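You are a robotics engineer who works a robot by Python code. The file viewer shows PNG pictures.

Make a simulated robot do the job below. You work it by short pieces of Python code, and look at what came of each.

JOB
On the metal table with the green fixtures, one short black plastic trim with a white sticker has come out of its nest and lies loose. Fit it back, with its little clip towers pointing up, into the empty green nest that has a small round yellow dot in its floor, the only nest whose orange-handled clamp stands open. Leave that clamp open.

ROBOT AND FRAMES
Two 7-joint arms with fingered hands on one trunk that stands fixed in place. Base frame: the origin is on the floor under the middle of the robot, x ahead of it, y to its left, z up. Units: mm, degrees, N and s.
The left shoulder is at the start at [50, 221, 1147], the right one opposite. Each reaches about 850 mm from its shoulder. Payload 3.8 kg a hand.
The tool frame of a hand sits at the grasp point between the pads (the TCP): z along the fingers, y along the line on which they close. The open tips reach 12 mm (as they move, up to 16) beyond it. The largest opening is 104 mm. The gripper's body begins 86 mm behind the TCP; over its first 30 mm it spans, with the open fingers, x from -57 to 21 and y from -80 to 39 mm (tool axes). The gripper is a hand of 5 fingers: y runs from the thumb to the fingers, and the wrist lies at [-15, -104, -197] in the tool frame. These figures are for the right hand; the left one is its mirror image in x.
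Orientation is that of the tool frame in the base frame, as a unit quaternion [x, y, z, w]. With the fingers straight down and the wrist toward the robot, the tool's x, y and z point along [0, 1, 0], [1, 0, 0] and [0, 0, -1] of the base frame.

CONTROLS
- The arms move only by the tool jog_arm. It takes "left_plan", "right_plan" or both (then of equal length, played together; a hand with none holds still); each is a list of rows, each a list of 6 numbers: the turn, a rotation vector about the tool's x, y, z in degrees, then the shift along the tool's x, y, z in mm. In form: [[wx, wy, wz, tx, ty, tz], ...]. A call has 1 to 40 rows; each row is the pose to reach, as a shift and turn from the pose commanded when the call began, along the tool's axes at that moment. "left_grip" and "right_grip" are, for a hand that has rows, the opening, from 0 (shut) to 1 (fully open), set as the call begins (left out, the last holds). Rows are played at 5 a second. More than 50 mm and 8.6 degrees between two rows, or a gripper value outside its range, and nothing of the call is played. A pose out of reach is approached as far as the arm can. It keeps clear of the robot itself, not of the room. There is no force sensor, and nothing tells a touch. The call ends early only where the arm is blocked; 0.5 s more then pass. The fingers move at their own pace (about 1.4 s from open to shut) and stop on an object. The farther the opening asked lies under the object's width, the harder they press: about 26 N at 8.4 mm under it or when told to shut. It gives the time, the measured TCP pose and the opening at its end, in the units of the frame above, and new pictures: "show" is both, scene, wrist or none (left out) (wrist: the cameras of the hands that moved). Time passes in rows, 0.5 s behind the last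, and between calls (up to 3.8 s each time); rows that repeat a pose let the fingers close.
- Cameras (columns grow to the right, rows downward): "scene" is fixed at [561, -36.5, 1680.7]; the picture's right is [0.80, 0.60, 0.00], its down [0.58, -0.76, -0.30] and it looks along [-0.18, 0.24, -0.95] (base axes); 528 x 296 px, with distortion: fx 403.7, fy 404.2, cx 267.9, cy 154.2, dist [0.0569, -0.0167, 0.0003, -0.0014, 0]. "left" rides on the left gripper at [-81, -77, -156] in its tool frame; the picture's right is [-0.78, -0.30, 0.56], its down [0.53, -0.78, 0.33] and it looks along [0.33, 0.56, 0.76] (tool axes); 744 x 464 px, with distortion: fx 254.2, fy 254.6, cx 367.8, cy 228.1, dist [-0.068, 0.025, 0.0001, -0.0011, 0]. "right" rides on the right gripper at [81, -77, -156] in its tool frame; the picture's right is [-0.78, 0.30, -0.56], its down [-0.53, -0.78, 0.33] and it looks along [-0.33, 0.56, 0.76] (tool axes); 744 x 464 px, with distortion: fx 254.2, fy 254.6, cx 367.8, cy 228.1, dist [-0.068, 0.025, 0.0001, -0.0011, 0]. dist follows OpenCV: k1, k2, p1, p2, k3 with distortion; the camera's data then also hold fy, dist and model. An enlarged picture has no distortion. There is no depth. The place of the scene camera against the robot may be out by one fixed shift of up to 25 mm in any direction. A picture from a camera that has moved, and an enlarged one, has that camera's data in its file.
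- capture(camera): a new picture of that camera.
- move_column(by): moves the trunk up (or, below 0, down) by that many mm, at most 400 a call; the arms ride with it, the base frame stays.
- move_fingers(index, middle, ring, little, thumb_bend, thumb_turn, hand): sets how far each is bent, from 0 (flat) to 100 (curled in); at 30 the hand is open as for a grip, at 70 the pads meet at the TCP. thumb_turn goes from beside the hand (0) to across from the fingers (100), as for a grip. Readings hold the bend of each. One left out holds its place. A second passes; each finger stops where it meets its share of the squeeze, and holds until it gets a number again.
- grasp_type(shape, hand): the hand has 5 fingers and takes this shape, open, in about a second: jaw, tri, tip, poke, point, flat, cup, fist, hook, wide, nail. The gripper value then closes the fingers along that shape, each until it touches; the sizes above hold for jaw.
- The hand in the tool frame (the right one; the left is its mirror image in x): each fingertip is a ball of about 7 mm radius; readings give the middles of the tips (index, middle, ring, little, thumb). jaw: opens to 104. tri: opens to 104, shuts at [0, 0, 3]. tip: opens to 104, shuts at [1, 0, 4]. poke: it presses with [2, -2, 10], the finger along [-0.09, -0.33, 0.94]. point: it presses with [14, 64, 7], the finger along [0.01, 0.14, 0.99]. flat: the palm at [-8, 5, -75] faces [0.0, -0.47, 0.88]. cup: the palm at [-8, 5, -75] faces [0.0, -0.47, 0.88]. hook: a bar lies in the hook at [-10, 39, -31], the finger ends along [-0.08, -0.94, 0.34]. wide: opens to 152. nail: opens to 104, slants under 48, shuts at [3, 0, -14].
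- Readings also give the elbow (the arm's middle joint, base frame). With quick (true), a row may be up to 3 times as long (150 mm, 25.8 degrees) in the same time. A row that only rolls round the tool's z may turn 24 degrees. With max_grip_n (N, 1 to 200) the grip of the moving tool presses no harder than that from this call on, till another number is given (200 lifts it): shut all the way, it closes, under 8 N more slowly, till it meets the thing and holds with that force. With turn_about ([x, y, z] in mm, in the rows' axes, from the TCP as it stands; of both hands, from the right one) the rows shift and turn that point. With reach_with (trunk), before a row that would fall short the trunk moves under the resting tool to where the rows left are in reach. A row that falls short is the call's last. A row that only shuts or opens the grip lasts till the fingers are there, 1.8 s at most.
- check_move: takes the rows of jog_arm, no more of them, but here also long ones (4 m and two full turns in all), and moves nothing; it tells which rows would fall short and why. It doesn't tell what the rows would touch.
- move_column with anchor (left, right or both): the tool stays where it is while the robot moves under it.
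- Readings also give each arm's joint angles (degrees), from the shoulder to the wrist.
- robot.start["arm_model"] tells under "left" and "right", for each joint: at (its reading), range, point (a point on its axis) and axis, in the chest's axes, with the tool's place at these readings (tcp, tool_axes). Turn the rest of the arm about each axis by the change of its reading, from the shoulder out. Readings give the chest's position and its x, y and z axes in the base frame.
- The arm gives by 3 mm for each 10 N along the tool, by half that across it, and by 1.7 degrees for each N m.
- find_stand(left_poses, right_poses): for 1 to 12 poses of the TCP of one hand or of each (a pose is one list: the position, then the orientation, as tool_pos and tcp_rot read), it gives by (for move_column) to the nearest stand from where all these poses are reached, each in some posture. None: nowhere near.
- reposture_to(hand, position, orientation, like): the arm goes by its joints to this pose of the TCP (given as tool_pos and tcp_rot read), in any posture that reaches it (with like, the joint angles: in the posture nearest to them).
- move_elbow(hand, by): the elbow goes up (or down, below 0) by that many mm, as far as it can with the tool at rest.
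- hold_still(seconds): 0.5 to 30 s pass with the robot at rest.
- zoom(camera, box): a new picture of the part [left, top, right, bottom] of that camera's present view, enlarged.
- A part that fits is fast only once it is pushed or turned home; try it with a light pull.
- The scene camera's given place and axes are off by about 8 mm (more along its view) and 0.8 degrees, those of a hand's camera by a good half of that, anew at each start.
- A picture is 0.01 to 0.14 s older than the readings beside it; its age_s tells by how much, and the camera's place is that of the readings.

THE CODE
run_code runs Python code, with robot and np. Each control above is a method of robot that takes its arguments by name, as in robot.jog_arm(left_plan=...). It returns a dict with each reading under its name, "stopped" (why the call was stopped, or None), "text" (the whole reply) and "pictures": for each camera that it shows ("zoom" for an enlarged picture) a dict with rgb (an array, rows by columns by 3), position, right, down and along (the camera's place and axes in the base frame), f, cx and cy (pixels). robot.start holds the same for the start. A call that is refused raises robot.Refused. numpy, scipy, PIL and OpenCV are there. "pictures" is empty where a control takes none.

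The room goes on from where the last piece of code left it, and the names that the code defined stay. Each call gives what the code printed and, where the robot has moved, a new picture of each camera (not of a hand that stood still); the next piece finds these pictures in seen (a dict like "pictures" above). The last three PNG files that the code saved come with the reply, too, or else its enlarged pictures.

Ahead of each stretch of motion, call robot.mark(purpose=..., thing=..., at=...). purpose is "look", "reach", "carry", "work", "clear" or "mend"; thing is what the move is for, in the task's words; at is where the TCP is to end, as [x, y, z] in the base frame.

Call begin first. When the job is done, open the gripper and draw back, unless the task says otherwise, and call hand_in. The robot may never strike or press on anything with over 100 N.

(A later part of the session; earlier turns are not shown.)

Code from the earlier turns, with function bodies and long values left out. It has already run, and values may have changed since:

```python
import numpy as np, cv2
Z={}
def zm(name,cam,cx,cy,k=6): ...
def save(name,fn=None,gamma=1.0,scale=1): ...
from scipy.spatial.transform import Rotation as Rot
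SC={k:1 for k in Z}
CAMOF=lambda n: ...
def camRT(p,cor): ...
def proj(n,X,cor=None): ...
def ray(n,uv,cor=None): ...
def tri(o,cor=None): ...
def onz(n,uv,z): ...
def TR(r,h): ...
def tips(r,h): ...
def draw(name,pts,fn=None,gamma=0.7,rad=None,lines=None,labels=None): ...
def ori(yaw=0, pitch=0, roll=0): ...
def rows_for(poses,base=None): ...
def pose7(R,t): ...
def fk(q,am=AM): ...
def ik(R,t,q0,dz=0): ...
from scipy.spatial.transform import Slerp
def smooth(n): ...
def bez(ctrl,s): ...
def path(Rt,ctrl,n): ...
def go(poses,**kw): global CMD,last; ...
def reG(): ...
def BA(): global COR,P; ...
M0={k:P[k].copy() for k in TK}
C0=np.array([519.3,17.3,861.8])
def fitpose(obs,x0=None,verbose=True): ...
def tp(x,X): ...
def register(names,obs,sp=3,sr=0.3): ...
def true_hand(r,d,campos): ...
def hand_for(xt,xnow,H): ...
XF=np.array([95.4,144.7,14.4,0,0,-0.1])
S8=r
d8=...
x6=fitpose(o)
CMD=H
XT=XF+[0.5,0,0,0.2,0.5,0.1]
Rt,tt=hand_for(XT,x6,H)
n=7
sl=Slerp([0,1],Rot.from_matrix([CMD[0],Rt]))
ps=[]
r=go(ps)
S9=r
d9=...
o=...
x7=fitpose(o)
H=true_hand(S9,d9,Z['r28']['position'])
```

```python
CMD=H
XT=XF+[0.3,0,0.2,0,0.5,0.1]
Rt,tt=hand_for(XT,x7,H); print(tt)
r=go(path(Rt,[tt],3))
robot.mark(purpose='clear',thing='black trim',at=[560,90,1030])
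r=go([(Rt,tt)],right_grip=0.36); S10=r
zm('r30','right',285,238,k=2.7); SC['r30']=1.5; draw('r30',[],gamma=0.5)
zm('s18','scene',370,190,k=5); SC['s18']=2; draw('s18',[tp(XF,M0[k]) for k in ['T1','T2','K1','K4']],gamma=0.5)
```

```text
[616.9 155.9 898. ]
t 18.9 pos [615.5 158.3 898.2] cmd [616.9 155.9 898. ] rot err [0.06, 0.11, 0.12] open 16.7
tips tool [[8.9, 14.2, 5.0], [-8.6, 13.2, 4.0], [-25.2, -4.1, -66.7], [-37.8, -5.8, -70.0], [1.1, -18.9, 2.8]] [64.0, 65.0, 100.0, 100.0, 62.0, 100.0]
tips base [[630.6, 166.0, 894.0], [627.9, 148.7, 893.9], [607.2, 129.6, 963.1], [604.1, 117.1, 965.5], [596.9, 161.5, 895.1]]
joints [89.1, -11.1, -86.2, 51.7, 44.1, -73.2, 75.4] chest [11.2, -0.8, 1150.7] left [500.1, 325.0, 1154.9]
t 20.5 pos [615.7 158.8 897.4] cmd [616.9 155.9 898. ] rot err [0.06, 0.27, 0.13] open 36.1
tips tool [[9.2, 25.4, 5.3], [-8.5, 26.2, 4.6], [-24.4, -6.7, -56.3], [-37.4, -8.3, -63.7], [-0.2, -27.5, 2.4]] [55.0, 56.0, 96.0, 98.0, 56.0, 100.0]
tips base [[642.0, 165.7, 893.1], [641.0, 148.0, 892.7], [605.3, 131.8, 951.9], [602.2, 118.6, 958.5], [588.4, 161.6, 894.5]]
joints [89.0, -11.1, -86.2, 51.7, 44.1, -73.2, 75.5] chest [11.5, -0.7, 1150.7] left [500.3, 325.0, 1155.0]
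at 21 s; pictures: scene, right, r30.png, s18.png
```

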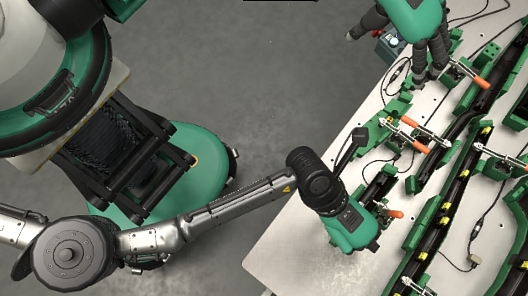

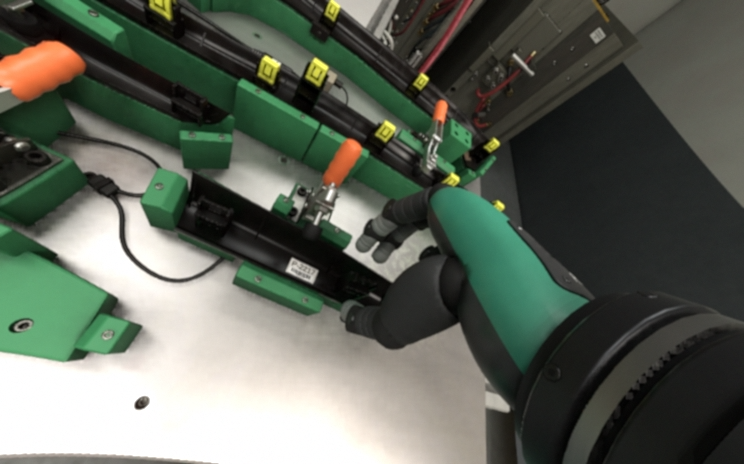

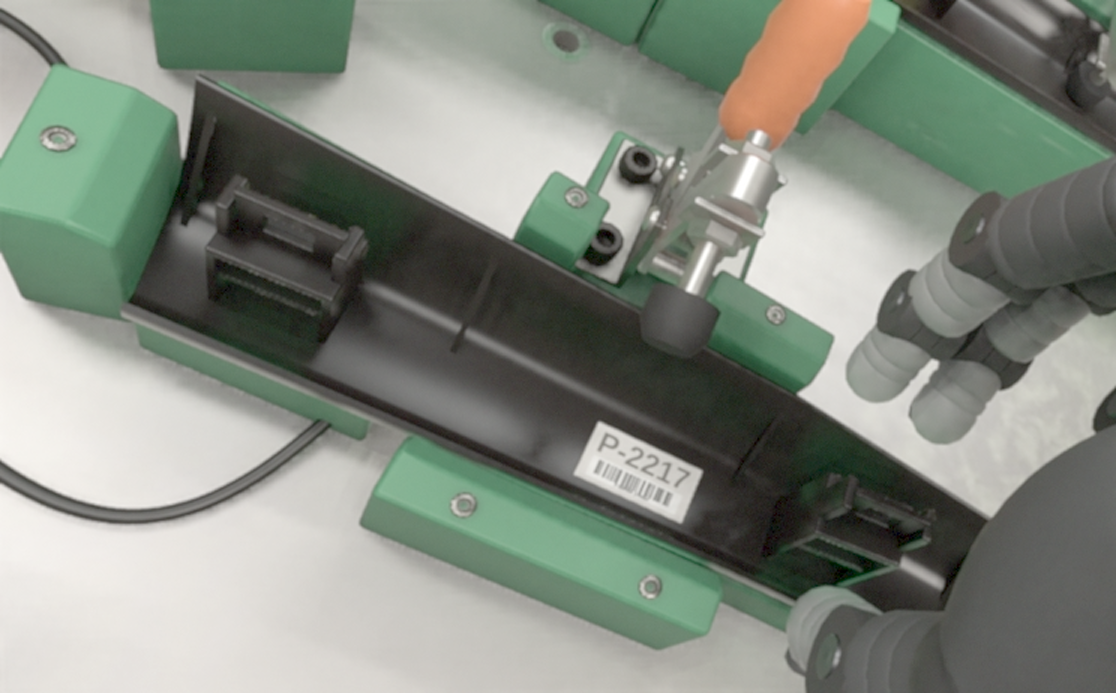

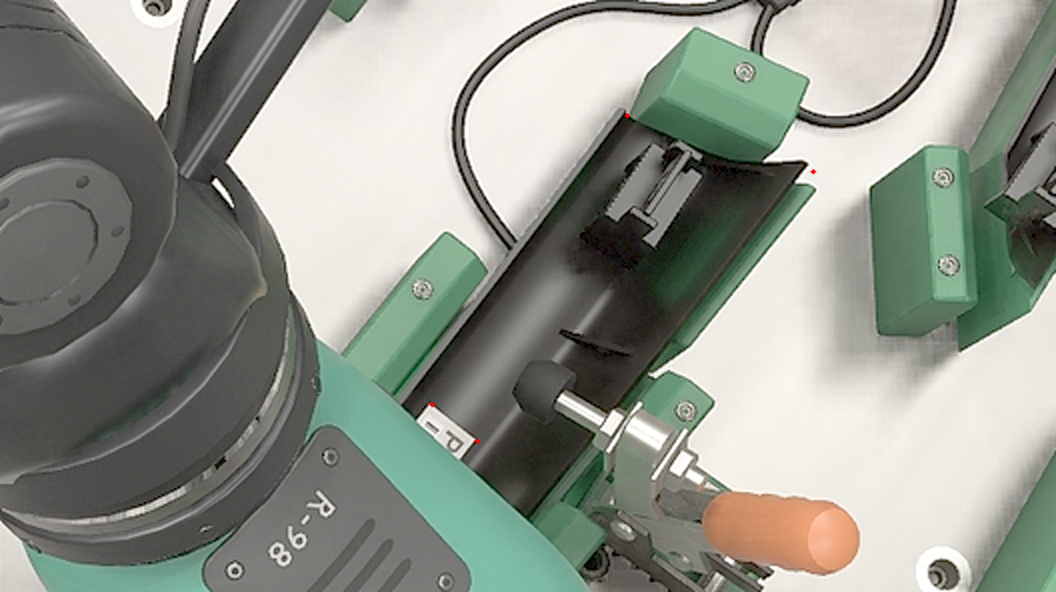

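```python
d10=register(['r30'],dict(sF=dict(r30=(58,138)),sC=dict(r30=(576,197)),sD=dict(r30=(775,314)),sA=dict(r30=(463,504)),sB=dict(r30=(650,586)),h2=dict(r30=(567,41))))
o={'K1':dict(r30=(599,421),s18=(478,442)),'K2':dict(r30=(704,470)),'K3':dict(r30=(680,523)),'K4':dict(r30=(573,473),s18=(433,404)),
'T1':dict(s18=(807,163),r30=(198,75)),'T2':dict(r30=(121,314),s18=(623,108))}
x8=fitpose(o)
for k in ['T1','T2','T3','T4','kink','K1','K4']: print(k,tp(x8,M0[k]), tp(XF,M0[k]))
for k in ['T1','T2','K1','K4']: print(k,tri(o[k]))
H=true_hand(S10,d10,Z['r30']['position']); print(H[1],CMD[1])
```

```text
reg [2.42, -2.44, 1.51, 0.34, 0.22, 0.12] res [0.11, 0.15, 0.14, 0.07, 0.12, 0.16]
shift [ 96.  144.6  15.3] rot [0.03, -0.08, 1.04] res [0.2 0.7 0.5 0.3 0.1 0.6 0.1 0.2 0.8 0.8]
T1 [635.6 291.  896.6] [637.7 290.7 895.6]
T2 [601.3 283.8 880.3] [603.2 284.1 879.4]
T3 [621.4 126.4 896.6] [620.2 126.4 895.8]
T4 [594.1 125.3 882. ] [592.9 125.8 881.2]
kink [629.  179.5 897.4] [628.8 179.3 896.5]
K1 [615.4 210.  879.3] [615.8 210.  878.4]
K4 [604.2 210.5 879.2] [604.6 210.8 878.3]
T1 (array([635.8, 291.3, 896.1]), array([0., 0.]))
T2 (array([601.7, 285. , 877.5]), array([0.6, 0.6]))
K1 (array([615.9, 209.8, 878.2]), array([0.3, 0.3]))
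K4 (array([604.4, 210.6, 878.9]), array([0.3, 0.3]))
[617.7 157.5 898.2] [616.9 155.9 898. ]
at 21 s; pictures: none, as the robot has not moved
```

```python
robot.mark(purpose='clear',thing='black trim',at=[520,30,1050])
p0=CMD[1].copy(); Rh=CMD[0]
r=go([(Rh,p0+d) for d in [[0,0,4],[0,-0.5,14],[0,-1,29],[-1,-3,46],[-4,-8,62]]])
r=go(path(ori(-3,4),[[590,115,1020],[520,30,1050]],8),right_grip=1.0,max_grip_n=200); S11=r
zm('s19','scene',365,203,k=3.2); SC['s19']=2; draw('s19',[],gamma=0.55)
c=proj('lfull',tp(XF,M0['K1'])); zm('l15','left',c[0],c[1],k=5); SC['l15']=1.5; draw('l15',[],gamma=0.55)
Z['rfull']=robot.capture(camera='right')['pictures']['right']
c=proj('rfull',tp(XF,M0['K1'])); zm('r31','right',c[0]-5,c[1]-8,k=4); SC['r31']=1.5; draw('r31',[],gamma=0.55)
```

```text
t 22.0 pos [610.4 149.2 960.2] cmd [612.9 147.9 960. ] rot err [-0.02, 0.2, 0.12] open 36.0
tips tool [[9.2, 25.4, 5.3], [-8.5, 26.2, 4.6], [-24.4, -6.7, -56.3], [-35.7, -7.5, -61.6], [-0.2, -27.5, 2.4]] [55.0, 56.0, 95.0, 96.0, 56.0, 100.0]
tips base [[636.7, 156.1, 955.9], [635.7, 138.4, 955.6], [599.9, 122.3, 1014.8], [597.8, 110.8, 1019.3], [583.1, 152.0, 957.3]]
joints [95.8, -8.2, -85.3, 57.0, 50.0, -77.9, 74.9] chest [11.7, 0.6, 1153.1] left [500.2, 324.9, 1154.7]
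t 24.1 pos [ 517.8   33.2 1048.9] cmd [ 520.   30. 1050.] rot err [-0.05, -0.05, -0.33] open 98.6
tips tool [[8.3, 58.7, 3.2], [-7.5, 59.1, 3.5], [-24.4, -6.7, -56.3], [-35.7, -7.5, -61.6], [0.2, -58.4, 0.7]] [30.0, 30.0, 95.0, 96.0, 34.0, 97.0]
tips base [[577.0, 38.1, 1049.9], [576.5, 22.3, 1049.6], [505.7, 9.5, 1104.6], [503.9, -1.7, 1109.8], [459.7, 36.8, 1044.1]]
joints [103.3, 19.7, -80.3, 102.2, 56.1, -95.5, 81.0] chest [11.4, 0.6, 1153.6] left [500.4, 325.1, 1154.7]
at 24 s; pictures: scene, right, s19.png, l15.png, r31.png
```

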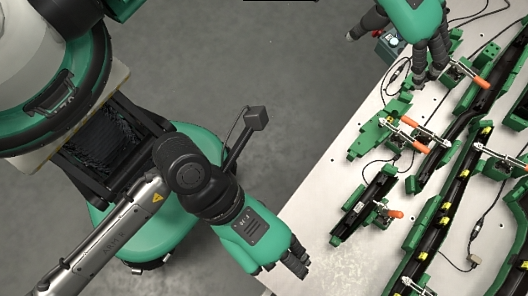

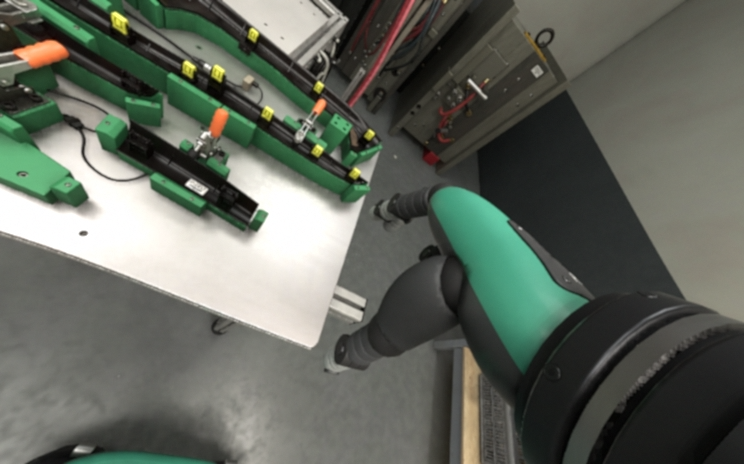

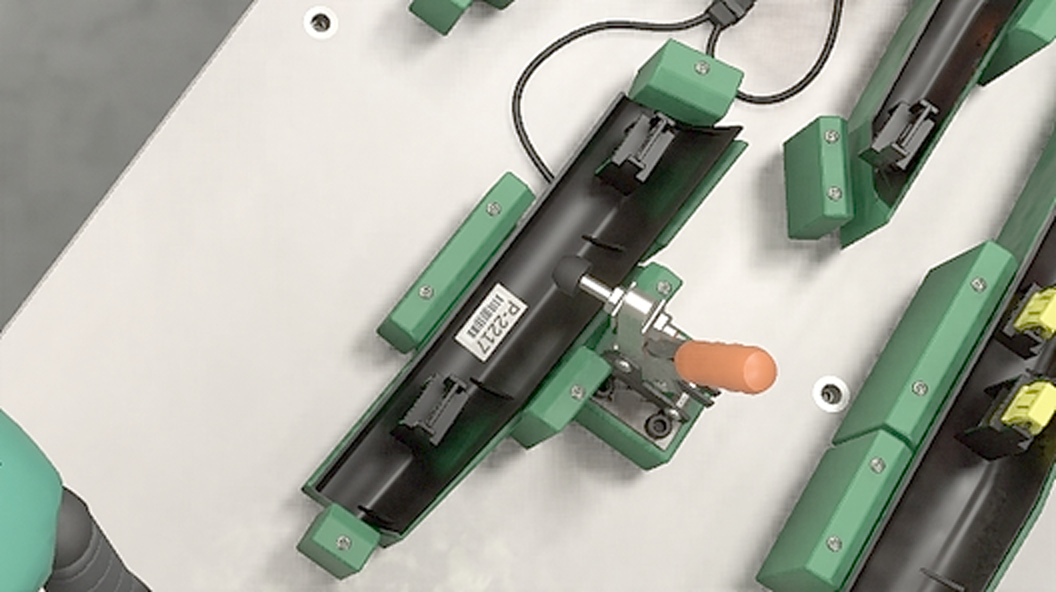

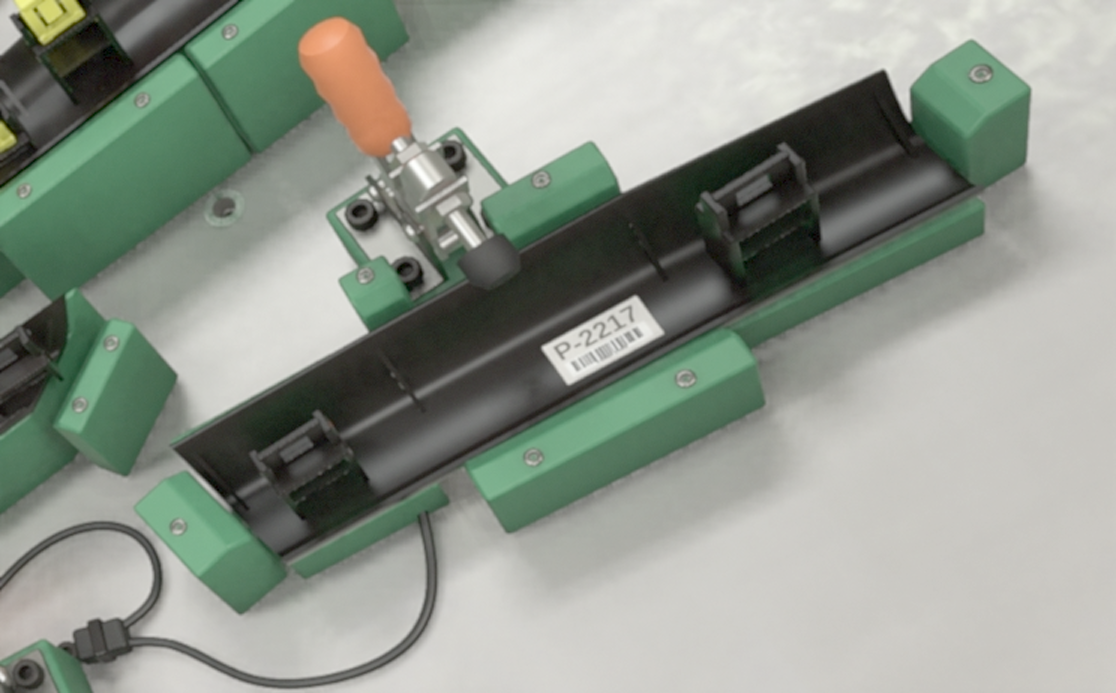

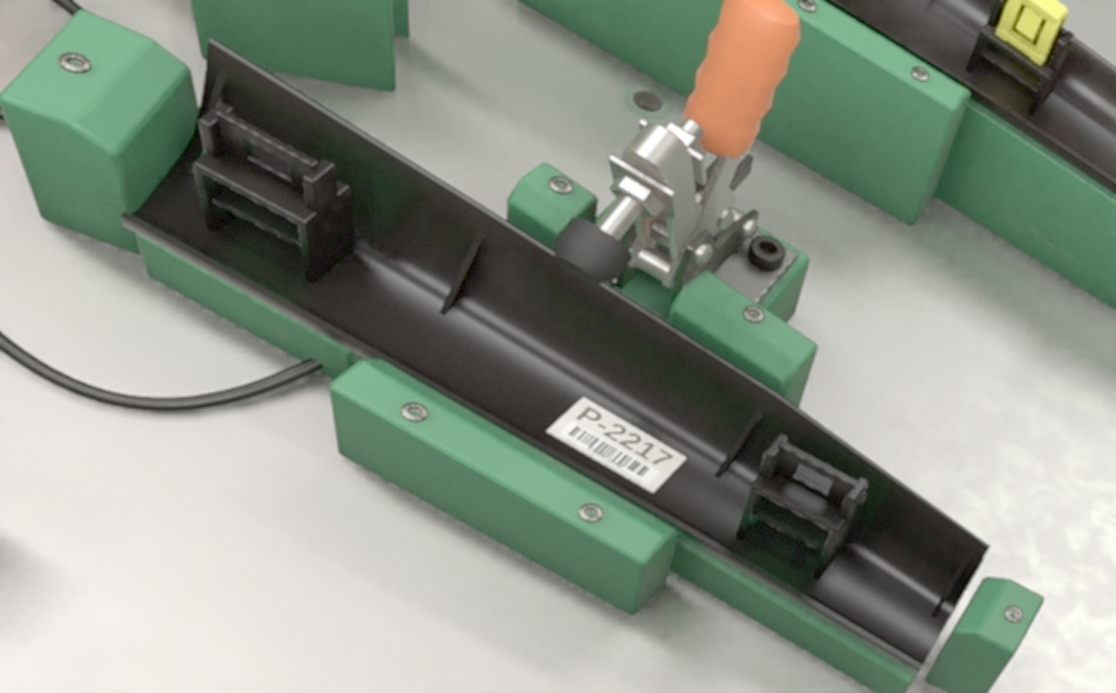

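```python
register(['r31'],dict(sF=dict(r31=(74,62)),sC=dict(r31=(560,185)),sD=dict(r31=(753,314)),sA=dict(r31=(414,411)),sB=dict(r31=(590,513)),sE=dict(r31=(1013,613))))
register(['l15'],dict(sF=dict(l15=(178,526)),sC=dict(l15=(365,274)),sD=dict(l15=(541,179)),sA=dict(l15=(532,456)),sB=dict(l15=(685,378)),sE=dict(l15=(981,73))),sp=0.7,sr=0.1)
o={'K1':dict(r31=(583,397),l15=(541,347),s19=(527,306)),'K2':dict(r31=(686,457),l15=(639,295),s19=(481,362)),'K3':dict(r31=(654,493),l15=(665,333),s19=(454,338)),'K4':dict(r31=(546,431),l15=(567,386),s19=(500,283)),
'T1':dict(r31=(211,40),l15=(173,445),s19=(742,127)),'T3':dict(r31=(988,546),l15=(883,70),s19=(400,535)),'T2':dict(r31=(122,217),s19=(622,92)),'T4':dict(r31=(920,668),l15=(984,188))}
x9=fitpose(o); print('aim',XF)
for k in o: print(k,*tri(o[k]))
print('handle',tri(dict(r31=(760,8),l15=(325,40),s19=(757,369)))[0],P['handle'],'pad',tri(dict(r31=(590,250),l15=(489,262),s19=(572,274)))[0],P['pad'])
```

```text
reg [-0.07, -0.86, -0.35, -0.03, -0.16, -0.07] res [0.05, 0.14, 0.05, 0.14, 0.16, 0.12]
reg [-0.02, -0.09, -0.19, -0.0, 0.01, 0.01] res [0.12, 0.08, 0.07, 0.24, 0.03, 0.04]
shift [ 95.5 144.5  15. ] rot [0.3, 0.63, 0.97] res [0.1 0.2 0.1 0.2 0.6 0.9 0.4 0.2 0.1 0.1 0.5 0.9 0.3 0.7 0.1 0.4 0.2 0.1 0.4 0.5 0.3 0.4]
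aim [ 95.4 144.7  14.4   0.    0.   -0.1]
K1 [615.2 209.9 879. ] [0.1 0.1 0.1]
K2 [613.4 187.3 879.9] [0.4 0.2 0.4]
K3 [602.8 188.1 878.9] [0.2 0.2 0.1]
K4 [604.5 210.8 877.9] [0.2 0.4 0.4]
T1 [635.2 290.6 896.9] [0.2 0.4 0.3]
T3 [621.2 126.3 896.3] [0.1 0.1 0.1]
T2 [601.4 283.9 880.7] [0. 0.]
T4 [593.5 124.9 881.7] [0.2 0.2]
handle [668.4 212.7 954. ] [668.8 213.2 953.3] pad [616.  211.9 927.8] [616.2 211.7 927.9]
at 24 s; pictures: none, as the robot has not moved
```

Request:
hand_in()

```text
Handed in.
```

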